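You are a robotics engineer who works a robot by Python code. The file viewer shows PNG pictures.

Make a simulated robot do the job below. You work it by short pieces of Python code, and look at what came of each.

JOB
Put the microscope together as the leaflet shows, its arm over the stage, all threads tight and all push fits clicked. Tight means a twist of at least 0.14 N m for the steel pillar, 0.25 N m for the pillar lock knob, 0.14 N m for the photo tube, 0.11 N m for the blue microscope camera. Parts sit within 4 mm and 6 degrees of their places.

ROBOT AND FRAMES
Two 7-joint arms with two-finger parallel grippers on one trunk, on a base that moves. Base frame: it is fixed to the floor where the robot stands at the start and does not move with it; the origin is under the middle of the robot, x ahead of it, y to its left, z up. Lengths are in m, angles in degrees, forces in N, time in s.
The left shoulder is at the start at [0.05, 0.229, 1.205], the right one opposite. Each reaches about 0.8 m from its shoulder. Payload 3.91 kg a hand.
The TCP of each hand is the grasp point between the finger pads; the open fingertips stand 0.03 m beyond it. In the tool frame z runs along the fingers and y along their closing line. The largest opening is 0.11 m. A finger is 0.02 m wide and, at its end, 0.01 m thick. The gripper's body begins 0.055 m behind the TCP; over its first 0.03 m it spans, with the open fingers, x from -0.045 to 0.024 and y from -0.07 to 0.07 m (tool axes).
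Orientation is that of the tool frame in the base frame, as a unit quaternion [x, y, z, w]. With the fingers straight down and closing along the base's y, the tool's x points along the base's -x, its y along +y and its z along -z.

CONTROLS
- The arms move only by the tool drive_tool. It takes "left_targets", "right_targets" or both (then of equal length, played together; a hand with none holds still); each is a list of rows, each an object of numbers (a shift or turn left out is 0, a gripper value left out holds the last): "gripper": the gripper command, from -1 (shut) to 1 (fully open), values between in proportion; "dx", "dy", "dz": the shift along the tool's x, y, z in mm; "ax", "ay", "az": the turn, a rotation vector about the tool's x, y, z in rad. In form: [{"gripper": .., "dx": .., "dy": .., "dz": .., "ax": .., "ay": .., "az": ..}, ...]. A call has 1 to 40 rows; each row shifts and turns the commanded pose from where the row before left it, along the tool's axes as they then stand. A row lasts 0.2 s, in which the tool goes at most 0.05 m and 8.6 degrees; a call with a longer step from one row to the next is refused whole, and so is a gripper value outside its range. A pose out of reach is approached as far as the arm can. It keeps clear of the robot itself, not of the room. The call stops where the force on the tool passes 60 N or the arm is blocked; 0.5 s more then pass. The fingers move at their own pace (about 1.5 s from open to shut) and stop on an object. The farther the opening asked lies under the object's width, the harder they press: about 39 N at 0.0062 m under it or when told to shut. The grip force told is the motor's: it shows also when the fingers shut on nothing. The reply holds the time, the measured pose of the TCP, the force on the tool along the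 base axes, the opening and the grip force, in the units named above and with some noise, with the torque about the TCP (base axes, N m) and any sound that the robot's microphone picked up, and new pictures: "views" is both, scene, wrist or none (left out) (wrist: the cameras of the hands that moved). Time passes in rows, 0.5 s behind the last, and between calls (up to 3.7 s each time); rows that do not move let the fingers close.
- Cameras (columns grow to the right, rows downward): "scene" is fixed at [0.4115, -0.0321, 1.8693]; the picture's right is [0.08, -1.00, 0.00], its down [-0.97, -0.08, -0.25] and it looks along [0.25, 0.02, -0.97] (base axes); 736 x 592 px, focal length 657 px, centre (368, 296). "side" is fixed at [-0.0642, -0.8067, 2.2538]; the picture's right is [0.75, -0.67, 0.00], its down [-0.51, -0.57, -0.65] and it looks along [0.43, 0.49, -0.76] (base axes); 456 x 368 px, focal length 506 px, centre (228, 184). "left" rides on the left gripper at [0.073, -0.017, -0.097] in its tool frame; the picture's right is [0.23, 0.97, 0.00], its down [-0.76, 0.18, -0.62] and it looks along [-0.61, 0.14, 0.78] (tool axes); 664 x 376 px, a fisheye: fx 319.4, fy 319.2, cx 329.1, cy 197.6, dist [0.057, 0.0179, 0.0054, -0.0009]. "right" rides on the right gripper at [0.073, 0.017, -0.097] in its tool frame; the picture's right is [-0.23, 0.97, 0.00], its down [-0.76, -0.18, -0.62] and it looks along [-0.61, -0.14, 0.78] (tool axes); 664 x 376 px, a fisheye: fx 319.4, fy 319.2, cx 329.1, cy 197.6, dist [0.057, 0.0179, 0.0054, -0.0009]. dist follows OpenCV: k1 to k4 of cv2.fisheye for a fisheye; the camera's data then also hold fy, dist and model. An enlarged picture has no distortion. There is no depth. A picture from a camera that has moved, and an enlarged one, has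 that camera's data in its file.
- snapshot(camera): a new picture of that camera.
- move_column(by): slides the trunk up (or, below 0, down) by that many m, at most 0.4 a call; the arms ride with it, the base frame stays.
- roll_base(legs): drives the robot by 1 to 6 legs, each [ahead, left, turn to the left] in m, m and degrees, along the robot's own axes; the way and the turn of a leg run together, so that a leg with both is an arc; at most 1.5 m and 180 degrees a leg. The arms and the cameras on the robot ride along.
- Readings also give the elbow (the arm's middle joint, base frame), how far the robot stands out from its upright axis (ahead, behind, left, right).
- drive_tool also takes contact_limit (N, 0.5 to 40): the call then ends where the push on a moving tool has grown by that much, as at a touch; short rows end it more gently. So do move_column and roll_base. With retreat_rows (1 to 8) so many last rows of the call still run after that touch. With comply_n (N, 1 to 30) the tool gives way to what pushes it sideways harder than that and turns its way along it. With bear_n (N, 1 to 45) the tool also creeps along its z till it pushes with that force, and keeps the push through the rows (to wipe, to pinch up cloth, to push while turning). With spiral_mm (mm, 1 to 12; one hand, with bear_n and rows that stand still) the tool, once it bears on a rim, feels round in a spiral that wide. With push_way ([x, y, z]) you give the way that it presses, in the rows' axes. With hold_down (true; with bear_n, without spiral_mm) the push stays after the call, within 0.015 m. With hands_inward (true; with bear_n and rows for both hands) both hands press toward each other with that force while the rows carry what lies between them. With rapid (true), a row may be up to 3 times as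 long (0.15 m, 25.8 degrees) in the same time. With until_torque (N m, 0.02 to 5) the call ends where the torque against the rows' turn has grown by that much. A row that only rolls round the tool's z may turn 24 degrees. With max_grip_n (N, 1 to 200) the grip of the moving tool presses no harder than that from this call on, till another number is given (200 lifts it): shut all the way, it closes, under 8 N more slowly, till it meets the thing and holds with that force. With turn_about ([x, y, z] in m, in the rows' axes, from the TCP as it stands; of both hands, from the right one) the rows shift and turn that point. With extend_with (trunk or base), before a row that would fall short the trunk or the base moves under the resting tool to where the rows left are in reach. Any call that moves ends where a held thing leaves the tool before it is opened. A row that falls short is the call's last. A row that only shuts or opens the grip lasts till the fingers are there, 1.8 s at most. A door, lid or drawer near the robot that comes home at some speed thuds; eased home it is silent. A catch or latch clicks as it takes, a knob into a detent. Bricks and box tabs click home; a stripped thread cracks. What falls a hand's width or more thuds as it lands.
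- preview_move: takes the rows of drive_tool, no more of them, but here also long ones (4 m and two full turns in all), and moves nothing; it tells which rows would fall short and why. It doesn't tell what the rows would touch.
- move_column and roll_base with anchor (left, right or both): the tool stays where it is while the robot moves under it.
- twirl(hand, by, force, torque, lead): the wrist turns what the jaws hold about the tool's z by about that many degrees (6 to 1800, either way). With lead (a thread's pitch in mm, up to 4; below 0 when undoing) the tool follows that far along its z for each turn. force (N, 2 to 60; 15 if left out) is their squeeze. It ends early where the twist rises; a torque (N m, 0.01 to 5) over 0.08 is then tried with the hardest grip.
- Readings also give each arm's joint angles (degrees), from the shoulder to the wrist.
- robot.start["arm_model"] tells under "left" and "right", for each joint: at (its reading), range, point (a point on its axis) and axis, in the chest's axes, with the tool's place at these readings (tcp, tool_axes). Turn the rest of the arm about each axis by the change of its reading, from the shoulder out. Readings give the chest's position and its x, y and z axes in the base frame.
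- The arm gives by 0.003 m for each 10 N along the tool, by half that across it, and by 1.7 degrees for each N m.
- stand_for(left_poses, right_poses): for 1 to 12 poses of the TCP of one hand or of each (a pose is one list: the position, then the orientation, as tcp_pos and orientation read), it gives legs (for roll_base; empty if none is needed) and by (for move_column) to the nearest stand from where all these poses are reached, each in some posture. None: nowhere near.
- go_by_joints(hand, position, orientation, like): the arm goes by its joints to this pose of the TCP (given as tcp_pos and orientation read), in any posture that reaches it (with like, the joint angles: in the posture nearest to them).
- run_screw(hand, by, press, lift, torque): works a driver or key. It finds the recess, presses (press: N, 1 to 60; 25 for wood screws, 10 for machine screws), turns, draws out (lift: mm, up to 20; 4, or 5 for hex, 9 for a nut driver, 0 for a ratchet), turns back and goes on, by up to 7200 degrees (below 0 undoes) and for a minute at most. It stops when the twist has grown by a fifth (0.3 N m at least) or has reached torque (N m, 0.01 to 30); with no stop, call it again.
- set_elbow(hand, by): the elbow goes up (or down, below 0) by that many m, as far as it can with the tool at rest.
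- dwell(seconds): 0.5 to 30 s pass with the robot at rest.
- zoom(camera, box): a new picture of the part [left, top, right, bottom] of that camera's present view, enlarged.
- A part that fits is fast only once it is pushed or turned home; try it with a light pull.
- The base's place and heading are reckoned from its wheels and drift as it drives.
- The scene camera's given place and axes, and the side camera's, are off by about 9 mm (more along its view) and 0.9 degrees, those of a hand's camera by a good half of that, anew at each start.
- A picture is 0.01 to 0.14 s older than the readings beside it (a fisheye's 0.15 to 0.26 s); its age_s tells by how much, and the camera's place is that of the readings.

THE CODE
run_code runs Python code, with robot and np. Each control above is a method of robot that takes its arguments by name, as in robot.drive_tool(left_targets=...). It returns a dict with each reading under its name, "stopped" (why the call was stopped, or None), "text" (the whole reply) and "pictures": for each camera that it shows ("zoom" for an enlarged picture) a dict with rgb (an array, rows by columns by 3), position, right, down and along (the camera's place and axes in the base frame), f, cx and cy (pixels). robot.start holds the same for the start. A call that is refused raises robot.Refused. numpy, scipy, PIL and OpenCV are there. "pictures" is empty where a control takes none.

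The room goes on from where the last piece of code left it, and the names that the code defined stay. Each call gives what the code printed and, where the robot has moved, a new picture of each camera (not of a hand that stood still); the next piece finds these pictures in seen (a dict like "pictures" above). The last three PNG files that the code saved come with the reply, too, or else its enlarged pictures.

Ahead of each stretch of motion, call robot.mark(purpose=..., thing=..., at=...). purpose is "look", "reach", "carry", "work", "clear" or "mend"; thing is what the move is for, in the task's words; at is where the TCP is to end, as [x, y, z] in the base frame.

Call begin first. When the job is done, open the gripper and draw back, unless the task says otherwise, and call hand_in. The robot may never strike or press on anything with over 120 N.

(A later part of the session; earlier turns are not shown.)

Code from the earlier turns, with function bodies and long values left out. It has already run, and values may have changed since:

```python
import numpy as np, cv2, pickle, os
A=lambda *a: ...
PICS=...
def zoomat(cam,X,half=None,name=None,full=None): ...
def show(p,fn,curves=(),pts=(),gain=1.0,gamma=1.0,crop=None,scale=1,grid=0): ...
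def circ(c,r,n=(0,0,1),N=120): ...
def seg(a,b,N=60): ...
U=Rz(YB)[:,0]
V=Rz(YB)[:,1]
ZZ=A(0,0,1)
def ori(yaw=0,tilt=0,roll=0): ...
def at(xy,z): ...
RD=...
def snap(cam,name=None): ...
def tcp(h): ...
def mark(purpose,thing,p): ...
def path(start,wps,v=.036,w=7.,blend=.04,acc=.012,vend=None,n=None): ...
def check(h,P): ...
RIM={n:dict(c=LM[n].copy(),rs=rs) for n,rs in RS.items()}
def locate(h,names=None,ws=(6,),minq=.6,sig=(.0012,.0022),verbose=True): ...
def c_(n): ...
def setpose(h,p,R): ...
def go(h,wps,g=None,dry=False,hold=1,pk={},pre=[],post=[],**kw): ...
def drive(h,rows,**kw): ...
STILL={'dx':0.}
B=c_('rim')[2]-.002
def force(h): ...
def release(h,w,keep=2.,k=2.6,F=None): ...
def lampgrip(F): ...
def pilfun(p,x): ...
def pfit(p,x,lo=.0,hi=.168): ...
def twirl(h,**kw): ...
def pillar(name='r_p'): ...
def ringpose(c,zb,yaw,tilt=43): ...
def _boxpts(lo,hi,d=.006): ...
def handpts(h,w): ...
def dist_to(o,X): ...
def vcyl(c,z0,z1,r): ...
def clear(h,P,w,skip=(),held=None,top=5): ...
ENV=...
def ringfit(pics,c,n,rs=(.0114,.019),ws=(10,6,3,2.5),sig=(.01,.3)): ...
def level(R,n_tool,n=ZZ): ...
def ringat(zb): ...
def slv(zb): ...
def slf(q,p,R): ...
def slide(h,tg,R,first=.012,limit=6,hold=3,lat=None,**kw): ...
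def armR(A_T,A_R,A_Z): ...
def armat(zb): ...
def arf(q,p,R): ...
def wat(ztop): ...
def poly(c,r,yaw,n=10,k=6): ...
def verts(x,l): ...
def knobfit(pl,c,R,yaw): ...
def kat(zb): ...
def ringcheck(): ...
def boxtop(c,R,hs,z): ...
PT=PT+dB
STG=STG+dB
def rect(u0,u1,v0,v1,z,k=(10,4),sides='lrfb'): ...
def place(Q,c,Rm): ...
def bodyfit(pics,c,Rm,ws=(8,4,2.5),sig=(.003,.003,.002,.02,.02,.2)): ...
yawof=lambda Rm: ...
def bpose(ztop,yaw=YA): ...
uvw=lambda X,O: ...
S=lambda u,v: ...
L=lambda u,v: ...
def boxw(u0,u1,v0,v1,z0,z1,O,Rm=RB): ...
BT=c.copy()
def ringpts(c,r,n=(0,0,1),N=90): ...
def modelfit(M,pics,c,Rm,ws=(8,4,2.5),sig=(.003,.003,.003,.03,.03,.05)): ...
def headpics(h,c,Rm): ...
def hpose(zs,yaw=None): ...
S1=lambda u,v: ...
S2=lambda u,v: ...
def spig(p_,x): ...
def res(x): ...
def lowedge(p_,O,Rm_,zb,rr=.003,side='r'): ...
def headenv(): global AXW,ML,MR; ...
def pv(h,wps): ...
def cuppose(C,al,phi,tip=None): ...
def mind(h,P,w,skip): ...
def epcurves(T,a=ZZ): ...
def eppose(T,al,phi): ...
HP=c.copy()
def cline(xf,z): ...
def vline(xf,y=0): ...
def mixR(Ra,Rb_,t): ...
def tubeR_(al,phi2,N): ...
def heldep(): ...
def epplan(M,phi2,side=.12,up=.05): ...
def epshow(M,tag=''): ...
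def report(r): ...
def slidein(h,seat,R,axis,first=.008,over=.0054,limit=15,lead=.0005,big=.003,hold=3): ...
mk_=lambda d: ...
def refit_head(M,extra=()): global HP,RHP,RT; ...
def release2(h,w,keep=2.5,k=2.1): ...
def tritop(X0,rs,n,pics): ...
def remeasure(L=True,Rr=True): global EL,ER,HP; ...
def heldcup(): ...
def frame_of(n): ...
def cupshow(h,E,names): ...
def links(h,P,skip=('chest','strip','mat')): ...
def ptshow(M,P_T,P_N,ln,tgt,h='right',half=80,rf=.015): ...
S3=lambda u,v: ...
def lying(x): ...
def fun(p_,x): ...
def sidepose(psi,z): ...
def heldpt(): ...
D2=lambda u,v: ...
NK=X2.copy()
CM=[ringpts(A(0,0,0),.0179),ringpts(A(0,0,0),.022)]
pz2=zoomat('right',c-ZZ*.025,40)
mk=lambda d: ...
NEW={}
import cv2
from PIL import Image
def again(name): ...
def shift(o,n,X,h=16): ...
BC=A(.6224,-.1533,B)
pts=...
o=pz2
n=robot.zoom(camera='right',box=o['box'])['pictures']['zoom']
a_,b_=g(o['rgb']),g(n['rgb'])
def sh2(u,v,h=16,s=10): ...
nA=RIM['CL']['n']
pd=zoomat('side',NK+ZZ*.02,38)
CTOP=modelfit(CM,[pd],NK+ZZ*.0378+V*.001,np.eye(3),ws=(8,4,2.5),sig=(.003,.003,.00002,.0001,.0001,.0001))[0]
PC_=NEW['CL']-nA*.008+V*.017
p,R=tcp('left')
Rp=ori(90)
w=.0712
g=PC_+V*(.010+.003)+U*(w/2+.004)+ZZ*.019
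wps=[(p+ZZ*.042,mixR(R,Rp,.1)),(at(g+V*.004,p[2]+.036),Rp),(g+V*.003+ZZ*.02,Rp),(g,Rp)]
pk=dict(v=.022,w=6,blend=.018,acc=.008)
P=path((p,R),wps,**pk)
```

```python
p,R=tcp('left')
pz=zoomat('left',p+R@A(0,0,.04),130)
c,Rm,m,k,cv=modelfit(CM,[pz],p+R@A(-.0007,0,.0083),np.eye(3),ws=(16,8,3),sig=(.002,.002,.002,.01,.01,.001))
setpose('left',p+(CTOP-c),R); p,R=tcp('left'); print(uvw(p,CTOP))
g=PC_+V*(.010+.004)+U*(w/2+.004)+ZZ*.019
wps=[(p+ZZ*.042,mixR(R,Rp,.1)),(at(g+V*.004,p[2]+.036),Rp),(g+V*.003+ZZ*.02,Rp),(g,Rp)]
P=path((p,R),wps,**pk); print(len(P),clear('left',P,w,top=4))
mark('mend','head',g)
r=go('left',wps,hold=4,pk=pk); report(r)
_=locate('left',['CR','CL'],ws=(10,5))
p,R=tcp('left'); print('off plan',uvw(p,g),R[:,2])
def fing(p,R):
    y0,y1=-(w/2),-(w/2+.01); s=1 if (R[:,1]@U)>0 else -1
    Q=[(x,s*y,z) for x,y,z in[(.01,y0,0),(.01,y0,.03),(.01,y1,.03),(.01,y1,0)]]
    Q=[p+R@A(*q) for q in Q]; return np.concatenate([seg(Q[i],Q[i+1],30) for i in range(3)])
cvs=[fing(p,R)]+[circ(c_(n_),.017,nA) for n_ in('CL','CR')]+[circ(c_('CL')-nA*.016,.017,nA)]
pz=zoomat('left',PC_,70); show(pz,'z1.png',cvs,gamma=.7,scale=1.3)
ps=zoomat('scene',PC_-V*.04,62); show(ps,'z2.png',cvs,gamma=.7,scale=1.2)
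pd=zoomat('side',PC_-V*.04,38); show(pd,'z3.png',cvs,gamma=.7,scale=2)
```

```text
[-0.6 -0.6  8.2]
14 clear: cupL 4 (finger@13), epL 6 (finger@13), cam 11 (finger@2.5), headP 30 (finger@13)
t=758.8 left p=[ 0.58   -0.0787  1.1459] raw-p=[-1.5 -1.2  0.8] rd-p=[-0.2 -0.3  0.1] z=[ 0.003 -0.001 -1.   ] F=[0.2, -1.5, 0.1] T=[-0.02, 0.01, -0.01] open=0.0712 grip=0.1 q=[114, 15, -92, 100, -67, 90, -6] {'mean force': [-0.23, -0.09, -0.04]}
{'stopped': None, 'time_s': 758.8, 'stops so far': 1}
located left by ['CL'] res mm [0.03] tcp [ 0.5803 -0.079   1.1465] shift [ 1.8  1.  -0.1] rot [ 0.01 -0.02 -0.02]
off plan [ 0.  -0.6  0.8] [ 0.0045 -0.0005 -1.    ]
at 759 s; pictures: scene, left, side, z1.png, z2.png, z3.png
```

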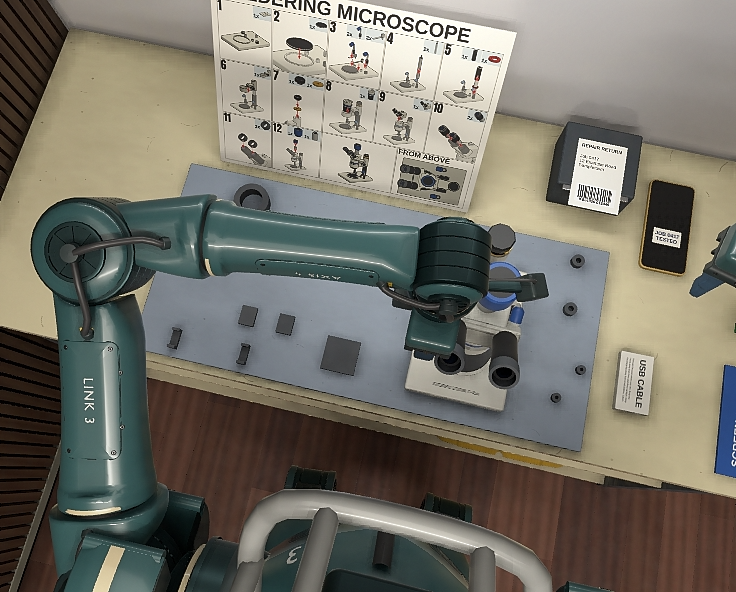

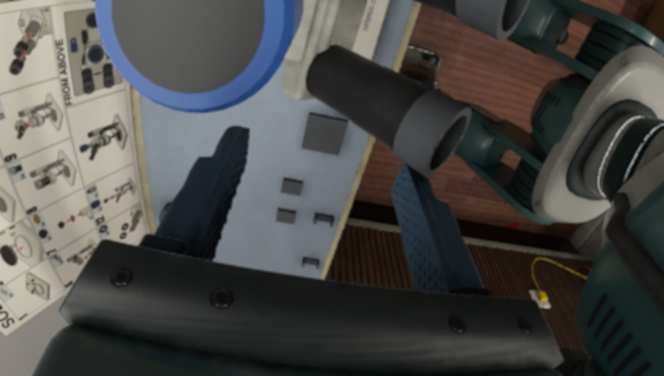

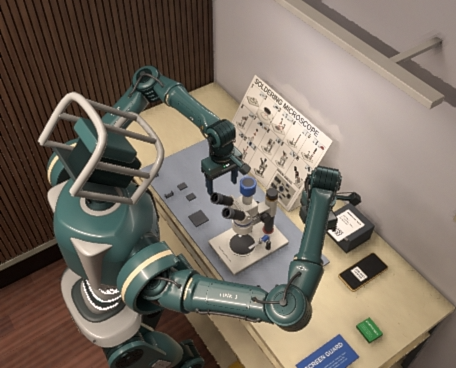

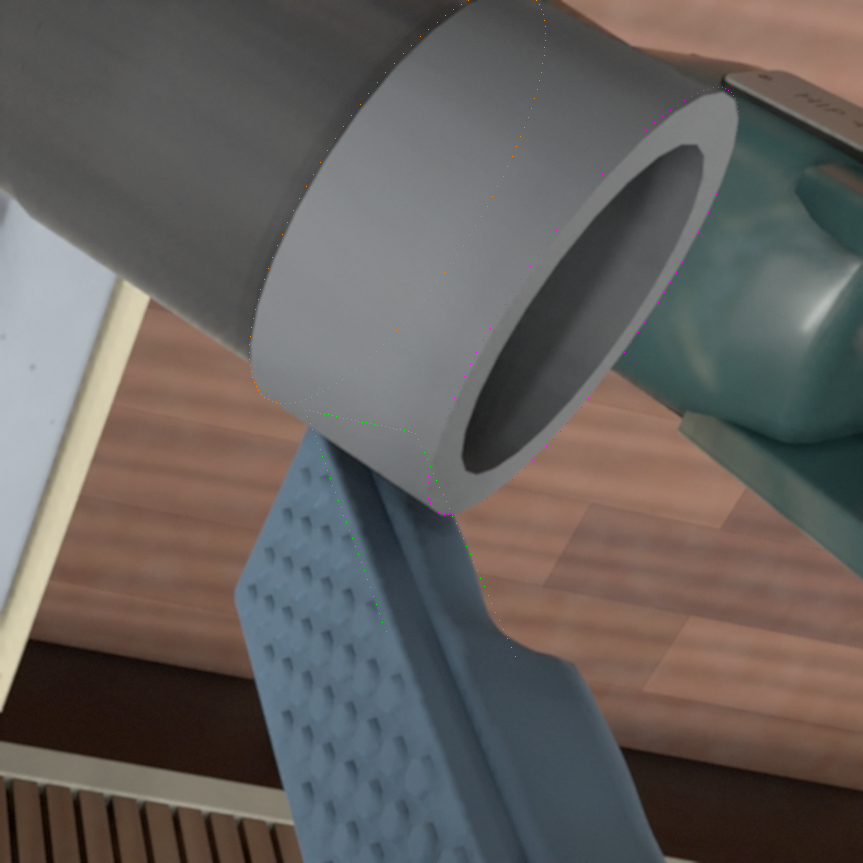

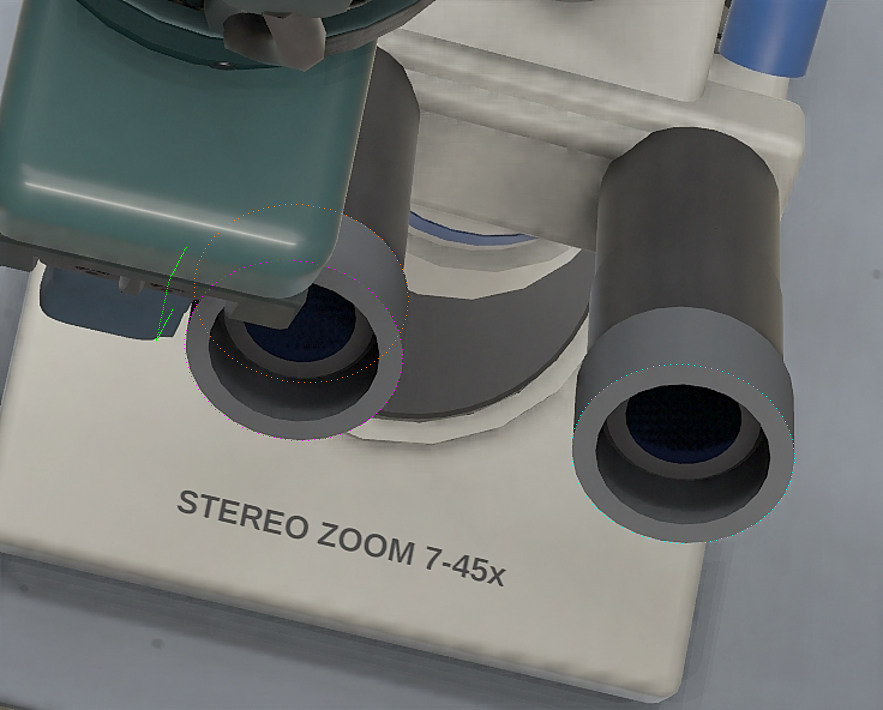

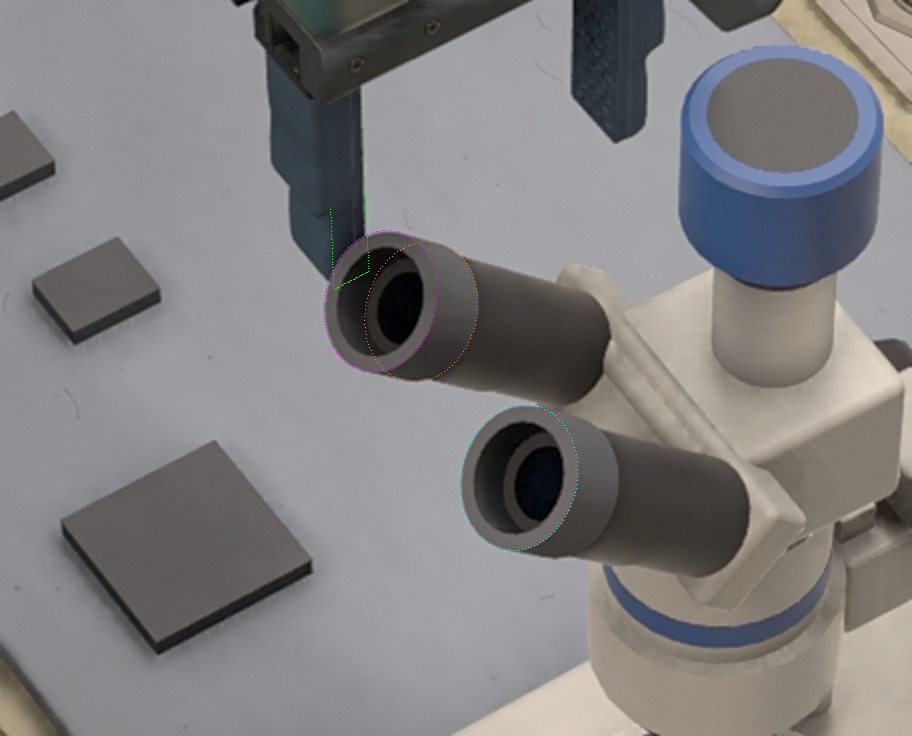

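```python
p,R=tcp('left'); tg=p-V*.0075
mark('mend','head',tg)
dn=R.T@(-V); mk=lambda d:dict(dx=dn[0]*d,dy=dn[1]*d,dz=dn[2]*d)
r=drive('left',[mk(1.5)]*2+[mk(.9)]*5+[STILL]*4,contact_limit=3); report(r)
def survey(tag=''):
    ps=zoomat('scene',PC_-V*.045,62); pd=zoomat('side',HP-U*.035+ZZ*.01,45); out={}
    for n_ in('CL','CR'):
        Xc=SV.get(n_,c_(n_))
        for i in range(2): Xc,e,q=tritop(Xc,RIM[n_]['rs'],nA,(ps,pd))
        out[n_]=Xc; print(n_,uvw(Xc,PT),e,np.round(q,2))
    d=out['CL']-out['CR']; print('yaw',np.degrees(np.arctan2(-d@U,d@V)).round(2),'mid',uvw((out['CL']+out['CR'])/2,PT))
    ct=modelfit(CM,[pd],CTOP,np.eye(3),ws=(8,4,2.5),sig=(.003,.003,.00002,.0001,.0001,.0001))[0]; print('cam top',uvw(ct,PT))
    cvs=[circ(out[n_],r_,nA) for n_ in out for r_ in RIM[n_]['rs']]+[circ(ct,.022)]
    show(ps,'z1.png',cvs,gamma=.7,scale=1.2); show(pd,'z2.png',cvs,gamma=.7,scale=1.8)
    o,n=again('bp_d')
    for k,X_ in {'ring top':at(BT,1.006)-U*.02-V*.025,'ring/arm':at(BT,.985)+U*.03-V*.015}.items(): print('   ',k,shift(o,n,X_,h=18))
    return out
SV={n_:c_(n_)-V*.003 for n_ in('CL','CR')}
SV=survey()
```

```text
t=761.2 left p=[ 0.5791 -0.0862  1.1462] raw-p=[-0.8  0.7 -1.3] rd-p=[-0.3  0.8  0.1] z=[ 0.002  0.001 -1.   ] F=[-0.7, 1.3, -0.1] T=[0.04, 0.01, -0.04] open=0.0713 grip=0.8 q=[114, 14, -92, 99, -67, 90, -6] {'mean force': [-0.4, 1.56, 0.49]}
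{'stopped': None, 'time_s': 761.2, 'stops so far': 1}
CL [-184.    33.5   81.3] [0.11 0.11] [0.71 0.94]
CR [-184.9  -26.2   81.3] [0.04 0.04] [0.97 0.95]
yaw -0.81 mid [-184.5    3.7   81.3]
cam top [-91.8   2.7 123. ]
    ring top (array([0.24, 0.56]), 0.979)
    ring/arm (array([-0.32,  0.39]), 0.954)
at 761 s; pictures: scene, left, side, z1.png, z2.png
```

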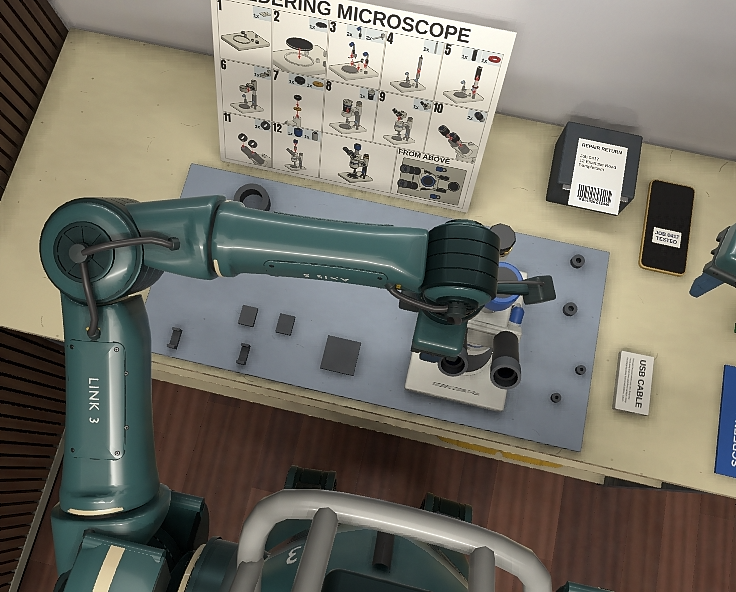

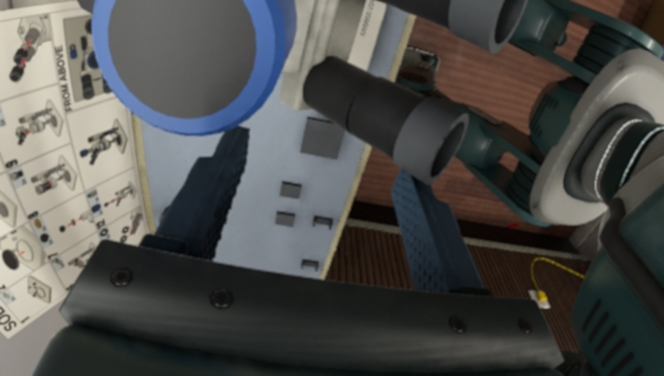

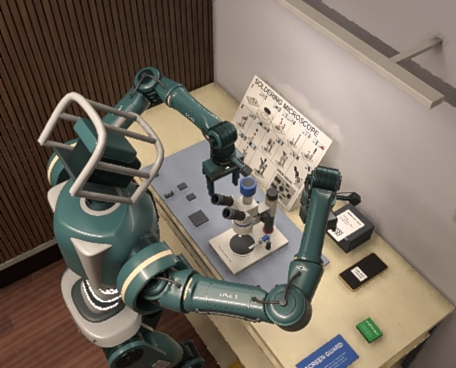

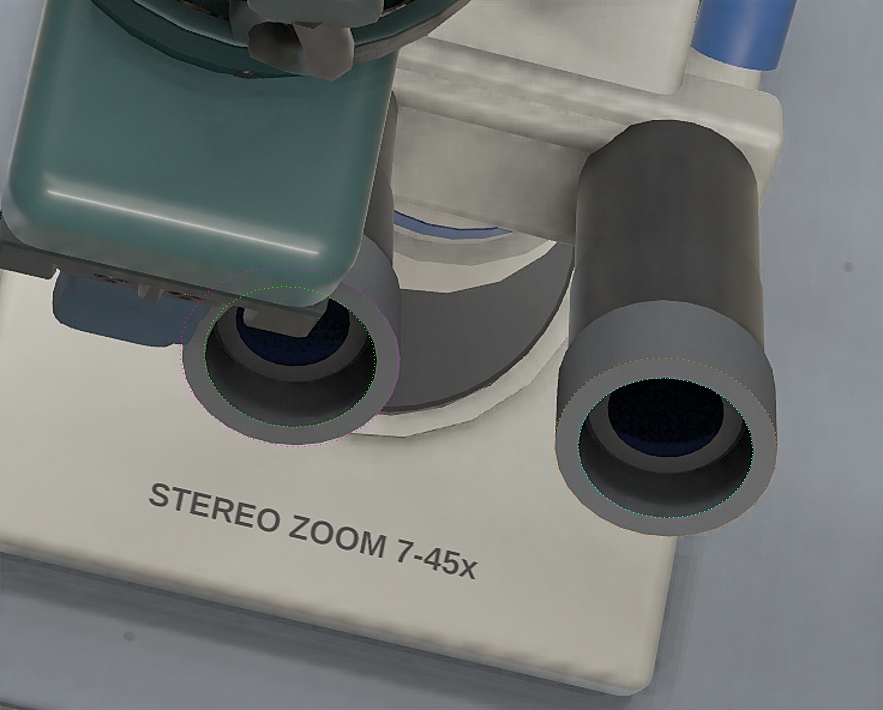

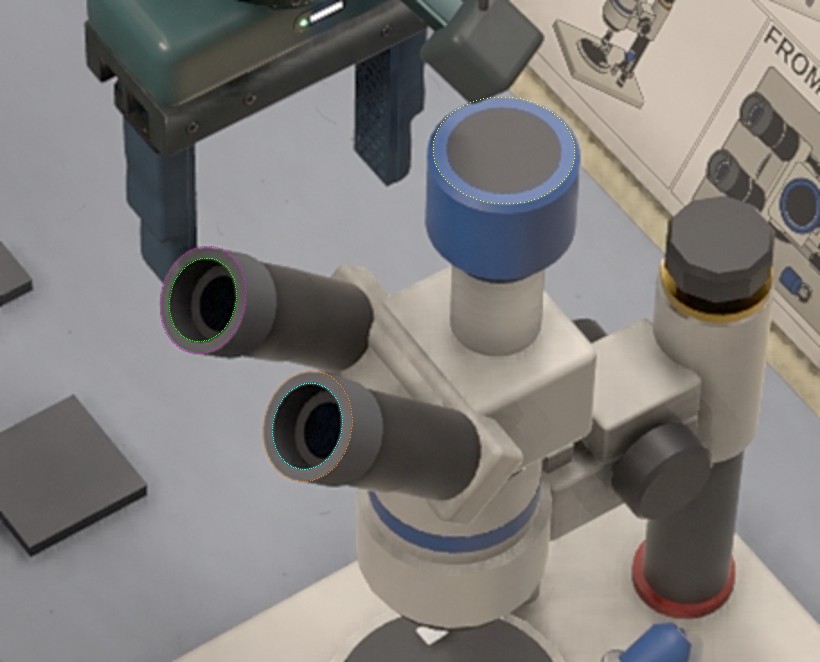

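```python
n_prev=n if n['rgb'].shape==pz2['rgb'].shape else None
b_prev=b_.copy(); a0=a_.copy()
n=robot.zoom(camera='right',box=pz2['box'])['pictures']['zoom']
gf=lambda im:cv2.GaussianBlur(cv2.cvtColor(im,cv2.COLOR_RGB2GRAY).astype(np.float32),(0,0),1)
b_=gf(n['rgb'])
KP={'knob v2':(415,758),'knob v3':(528,682),'knob v4':(385,508),'knob v5':(320,748),'knob v6':(452,690),'knob v7':(478,730),'base corner':(656,212),'block2':(697,530),'sleeve/arm':(690,246),'focus knob':(740,745)}
for k,(u,v) in KP.items():
    a_=a0; s0=sh2(int(u/1.2),int(v/1.2)); a_=b_prev; s1=sh2(int(u/1.2),int(v/1.2)); print(k,'since 666 s',s0,'since the nudge',s1)
a_=a0
pz=zoomat('left',PC_+U*.02-ZZ*.02-V*.02,110); show(pz,'z1.png',[],gamma=.7,scale=1.3)
```

```text
knob v2 since 666 s (-1.07, -0.06, 0.999) since the nudge (0.78, -0.93, 0.999)
knob v3 since 666 s (-0.54, 0.42, 0.986) since the nudge (0.8, -0.93, 0.995)
knob v4 since 666 s (-1.13, -0.77, 0.997) since the nudge (0.72, -1.0, 0.998)
knob v5 since 666 s (-0.27, -0.0, 0.999) since the nudge (0.49, -1.11, 0.999)
knob v6 since 666 s (-0.32, 0.03, 0.994) since the nudge (0.79, -1.17, 0.996)
knob v7 since 666 s (-0.73, 0.17, 0.998) since the nudge (0.7, -1.19, 0.999)
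base corner since 666 s (0.43, 0.73, 0.988) since the nudge (0.29, -0.4, 0.998)
block2 since 666 s (1.31, -0.68, 0.993) since the nudge (1.04, -1.8, 0.997)
sleeve/arm since 666 s (-0.8, -0.51, 0.931) since the nudge (0.22, -0.61, 0.997)
focus knob since 666 s (-1.44, 0.17, 0.997) since the nudge (2.62, 0.04, 0.995)
at 761 s; pictures: z1.png
```

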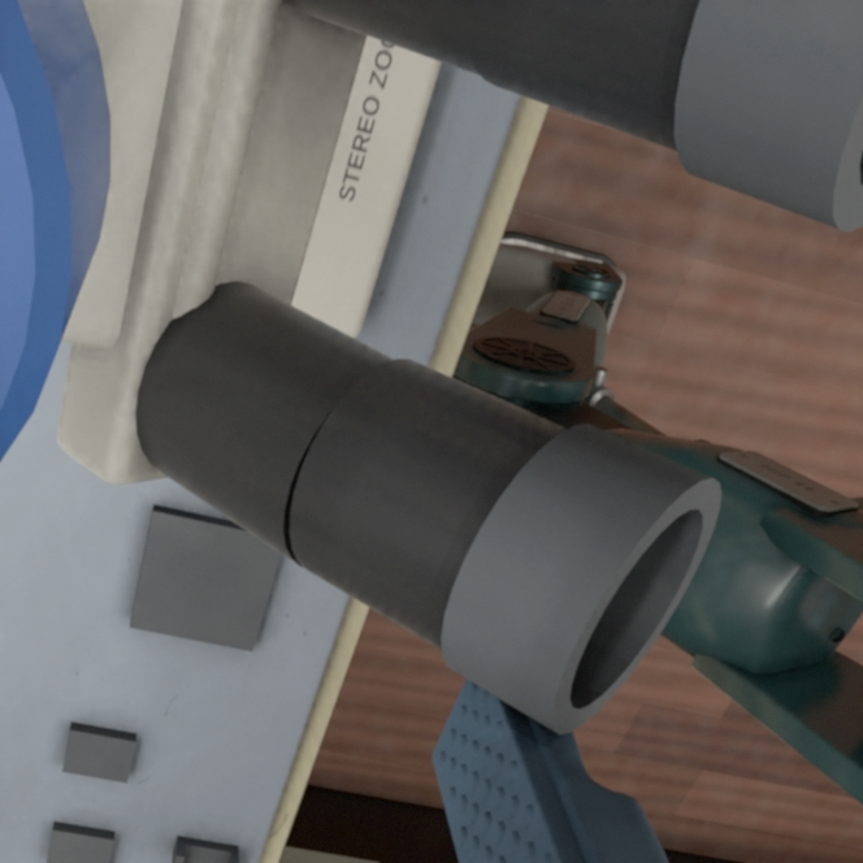

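```python
p,R=tcp('left'); tg=p-V*.0017
mark('mend','head',tg)
dn=R.T@(-V)
r=drive('left',[mk(.57)]*3+[STILL]*4,contact_limit=1.5); report(r)
SV={n_:SV[n_]-V*.0015 for n_ in SV}
SV=survey()
n=robot.zoom(camera='right',box=pz2['box'])['pictures']['zoom']; b_=gf(n['rgb']); a_=b_prev
print({k:sh2(int(u/1.2),int(v/1.2))[:2] for k,(u,v) in KP.items()})
```

```text
STOP: stopped in row 4 (left hand): the force on the tool changed by as much as was asked; the commanded pose now lies on the row's line, as far along as the tool got {}
t=762.6 left p=[ 0.5786 -0.0876  1.1462] raw-p=[ 0. -0.  0.] rd-p=[ 0.   0.5 -1.5] z=[ 0.003 -0.    -1.   ] F=[-0.2, 0.4, 0.0] T=[0.04, -0.01, -0.03] open=0.0712 grip=0.2 q=[114, 14, -92, 99, -67, 90, -6] 
{'stopped': "stopped in row 4 (left hand): the force on the tool changed by as much as was asked; the commanded pose now lies on the row's line, as far along as the tool got", 'time_s': 762.6, 'stops so far': 1}
CL [-184.1   31.9   81.5] [0.11 0.11] [0.68 0.96]
CR [-184.4  -28.2   81.4] [0.05 0.05] [0.97 0.94]
yaw -0.31 mid [-184.3    1.9   81.4]
cam top [-91.8   2.2 123. ]
    ring top (array([ 0.21, -0.16]), 0.986)
    ring/arm (array([0.01, 0.04]), 0.941)
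{'knob v2': (0.64, 0.02), 'knob v3': (0.28, 0.38), 'knob v4': (-0.33, 0.1), 'knob v5': (-0.18, 0.13), 'knob v6': (0.1, -0.24), 'knob v7': (0.22, 0.15), 'base corner': (-0.02, 0.13), 'block2': (0.08, -0.89), 'sleeve/arm': (0.05, 0.11), 'focus knob': (2.55, 0.35)}
at 763 s; pictures: scene, side, z1.png, z2.png
```

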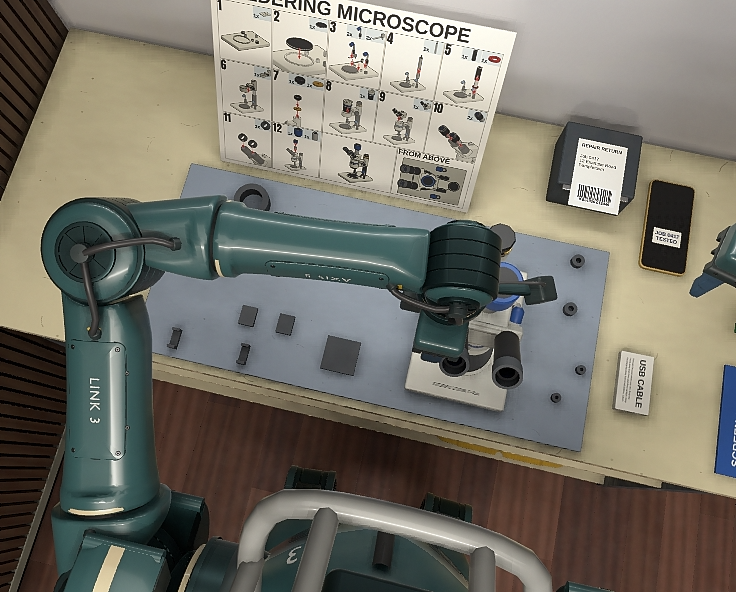

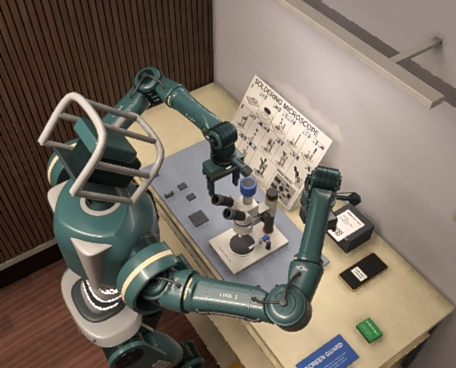

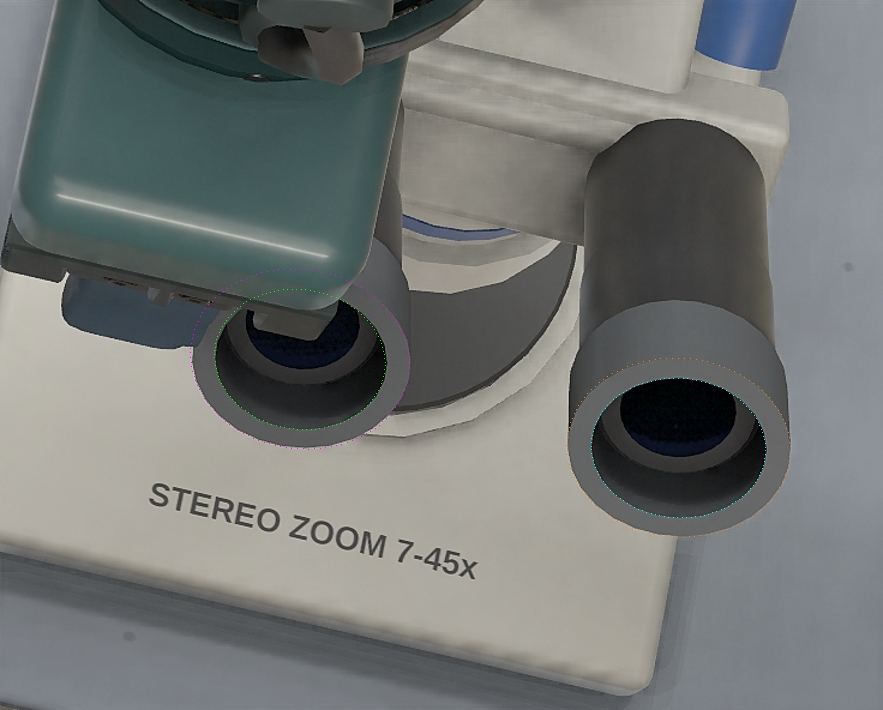

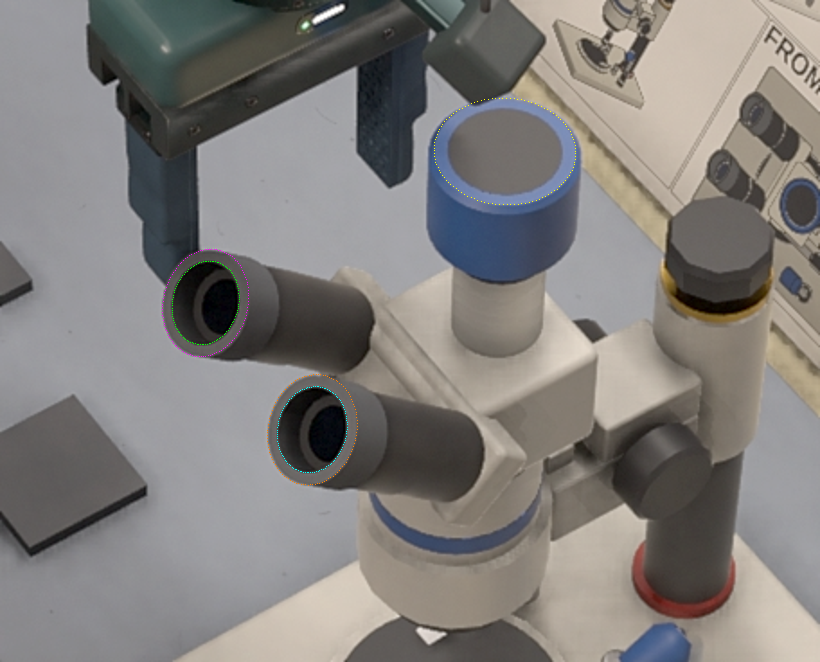

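```python
p,R=tcp('left'); PK=A(.61,.12,1.19)
wps=[(p+V*.03+ZZ*.003,R),(PK,R)]
pk=dict(v=.035,w=6,blend=.02,acc=.009)
P=path((p,R),wps,**pk); print(len(P),links('left',P),check('left',P))
mark('clear','head',PK)
r=go('left',wps,hold=4,pk=pk); report(r)
SV={'CL':SV['CL']+V*.001,'CR':SV['CR']}
SV=survey()
d=SV['CL']-SV['CR']; print('spacing',np.linalg.norm(d))
ps=zoomat('scene',A(.62,-.153,1.0),110); show(ps,'z1.png',[],gamma=.7,scale=1.4)
pl_=zoomat('left',A(.60,-.15,1.04),100); show(pl_,'z2.png',[],gamma=.7,scale=1.4)
pd=zoomat('side',A(.62,-.153,1.02),70); show(pd,'z3.png',[],gamma=.7,scale=2.4)
```

```text
12 forearm: cam 122, cupL 149, epL 160 elbow [0.49 0.39 1.34] model: margin 20 err 0.0 elbow z>=1.34 q=[ 130.   48. -104.  112.  -60.   95.  -30.]
t=765.6 left p=[0.6101 0.12   1.19  ] raw-p=[ 0.3 -0.   0.1] rd-p=[ 0.9  0.5 -0.7] z=[ 0.002  0.001 -1.   ] F=[0.1, 0.2, 0.2] T=[-0.01, -0.01, -0.03] open=0.0712 grip=0.0 q=[117, 49, -89, 111, -65, 103, -26] {'mean force': [-0.2, 0.21, -0.14]}
{'stopped': None, 'time_s': 765.6, 'stops so far': 1}
CL [-183.7   33.6   81.5] [0.04 0.04] [0.98 0.97]
CR [-184.4  -28.1   81.4] [0.04 0.04] [0.96 0.95]
yaw -0.7 mid [-184.1    2.7   81.4]
cam top [-91.8   2.2 123. ]
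    ring top (array([ 0.24, -0.17]), 0.988)
    ring/arm (array([0.02, 0.04]), 0.938)
spacing 0.06170344111206751
at 766 s; pictures: scene, left, side, z1.png, z2.png, z3.png
```

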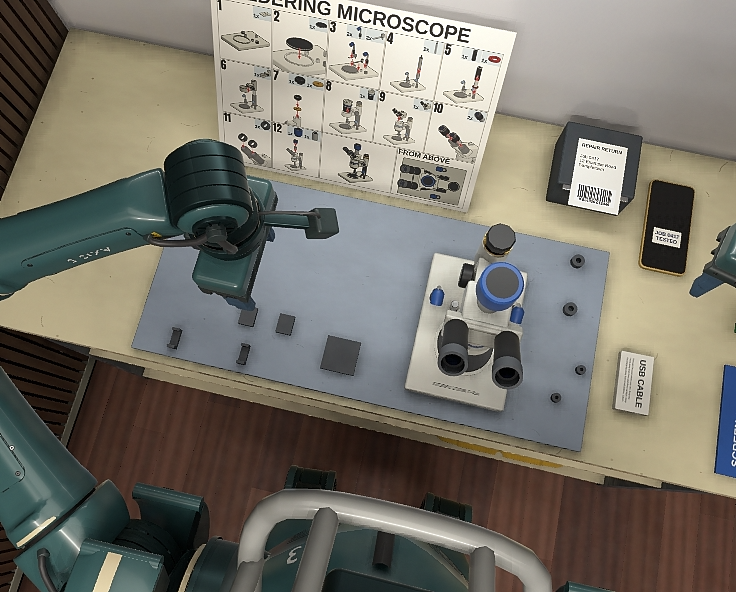

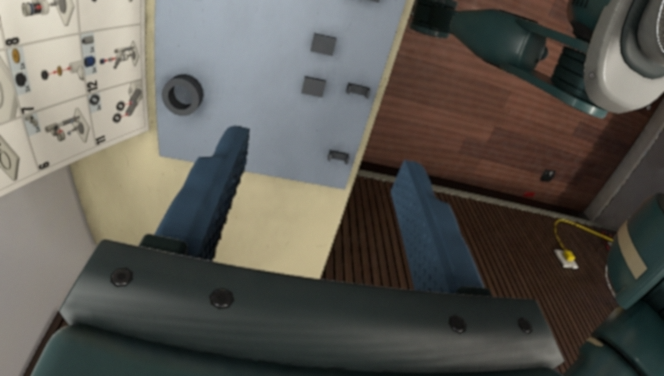

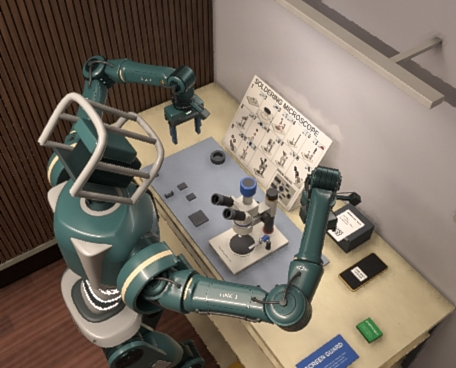

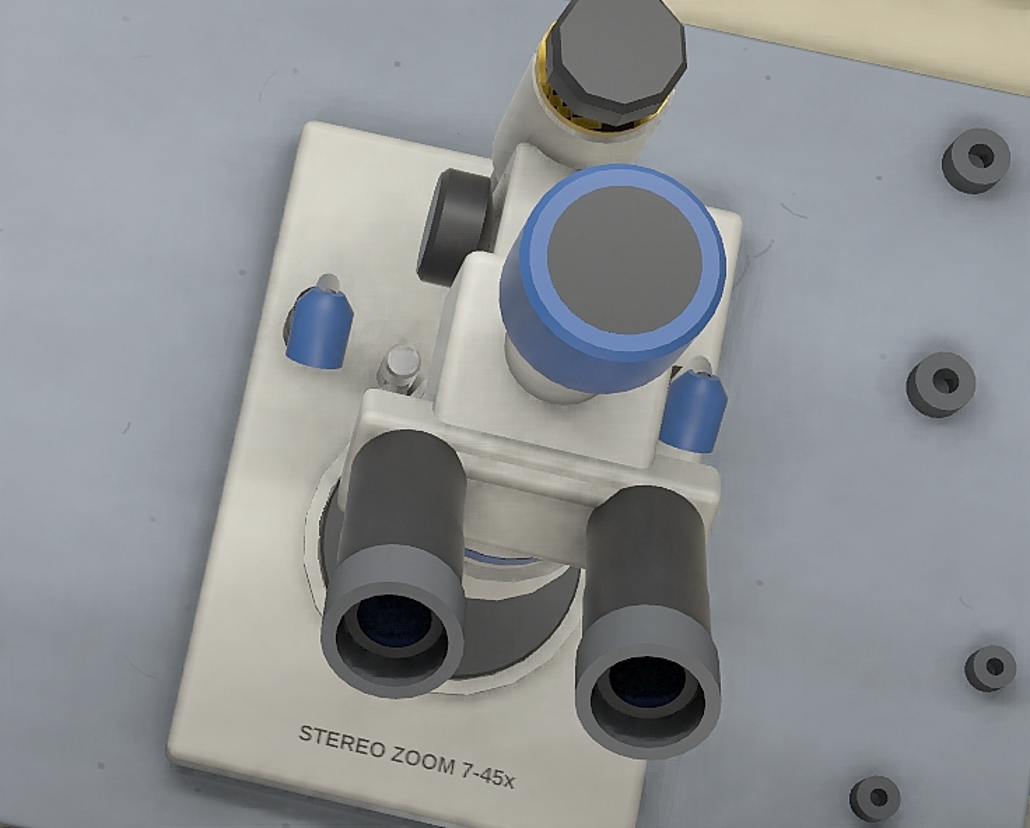

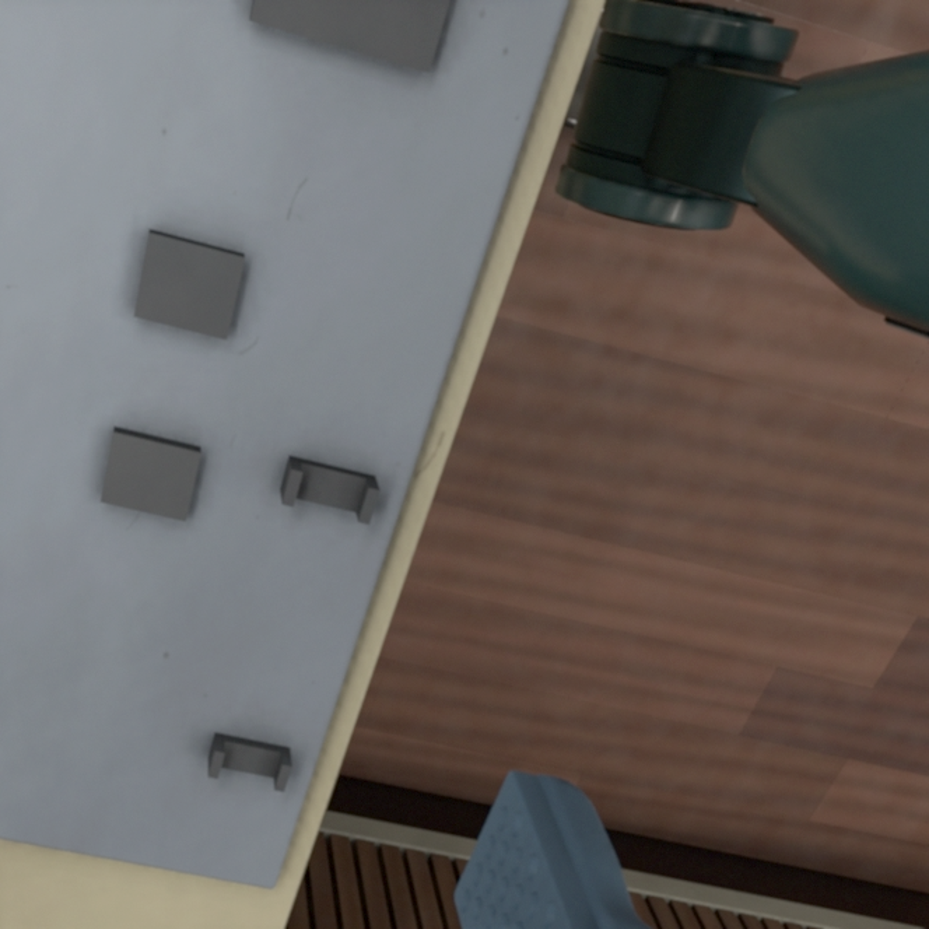

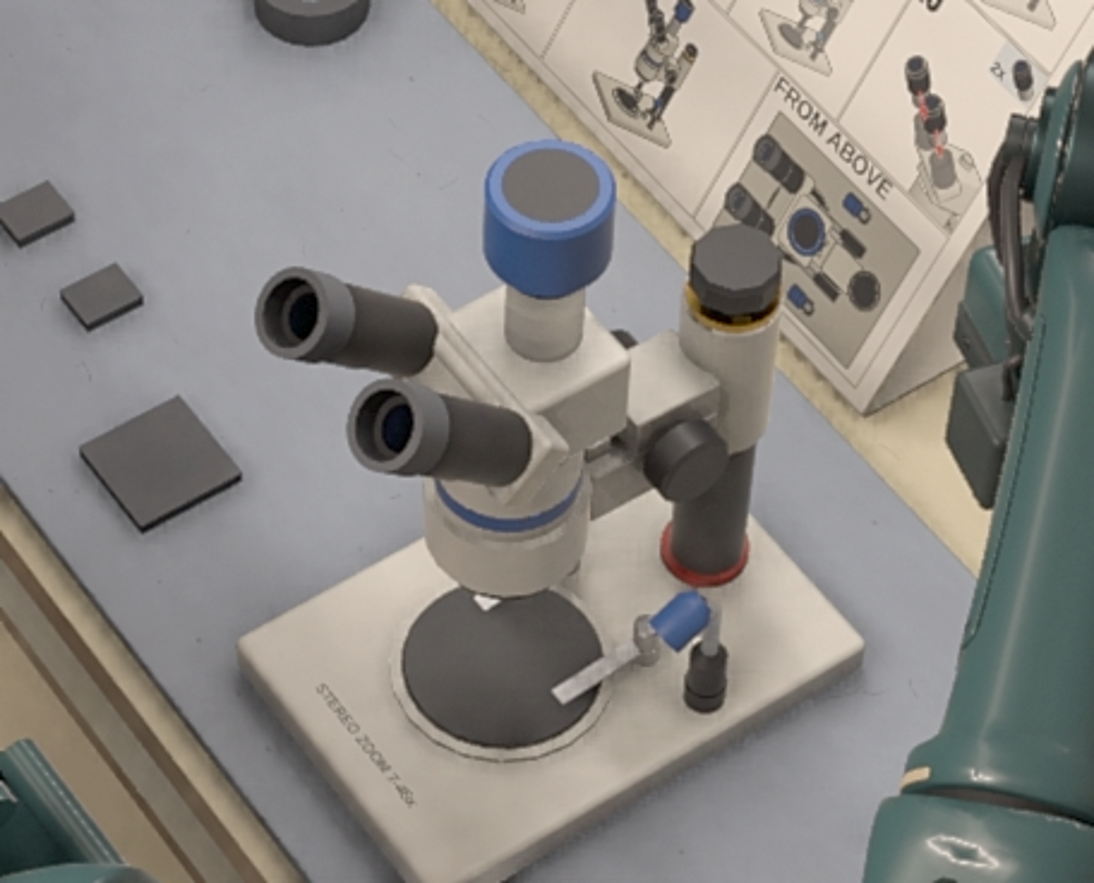

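```python
s0=PICS['scene0']['rgb']; s1=snap('scene')['rgb']; d0=PICS['side0']['rgb']; d1=snap('side')['rgb']
top=np.hstack([s0,s1]); bot=np.hstack([cv2.resize(d0,(736,594)),cv2.resize(d1,(736,594))])
Image.fromarray(np.vstack([top,bot])).save('z1.png')
z=robot.zoom(camera='scene',box=[325,125,475,225])['pictures']['zoom']['rgb']; Image.fromarray(z).resize((z.shape[1]*3//2,z.shape[0]*3//2),Image.BICUBIC).save('z2.png')
z=robot.zoom(camera='scene',box=[205,0,520,215])['pictures']['zoom']['rgb']; Image.fromarray(z).resize((z.shape[1]*2,z.shape[0]*2),Image.BICUBIC).save('z3.png')
print(RD['left_opening'],RD['right_opening'])
```

```text
0.0712 0.0446
at 766 s; pictures: z1.png, z2.png, z3.png
```

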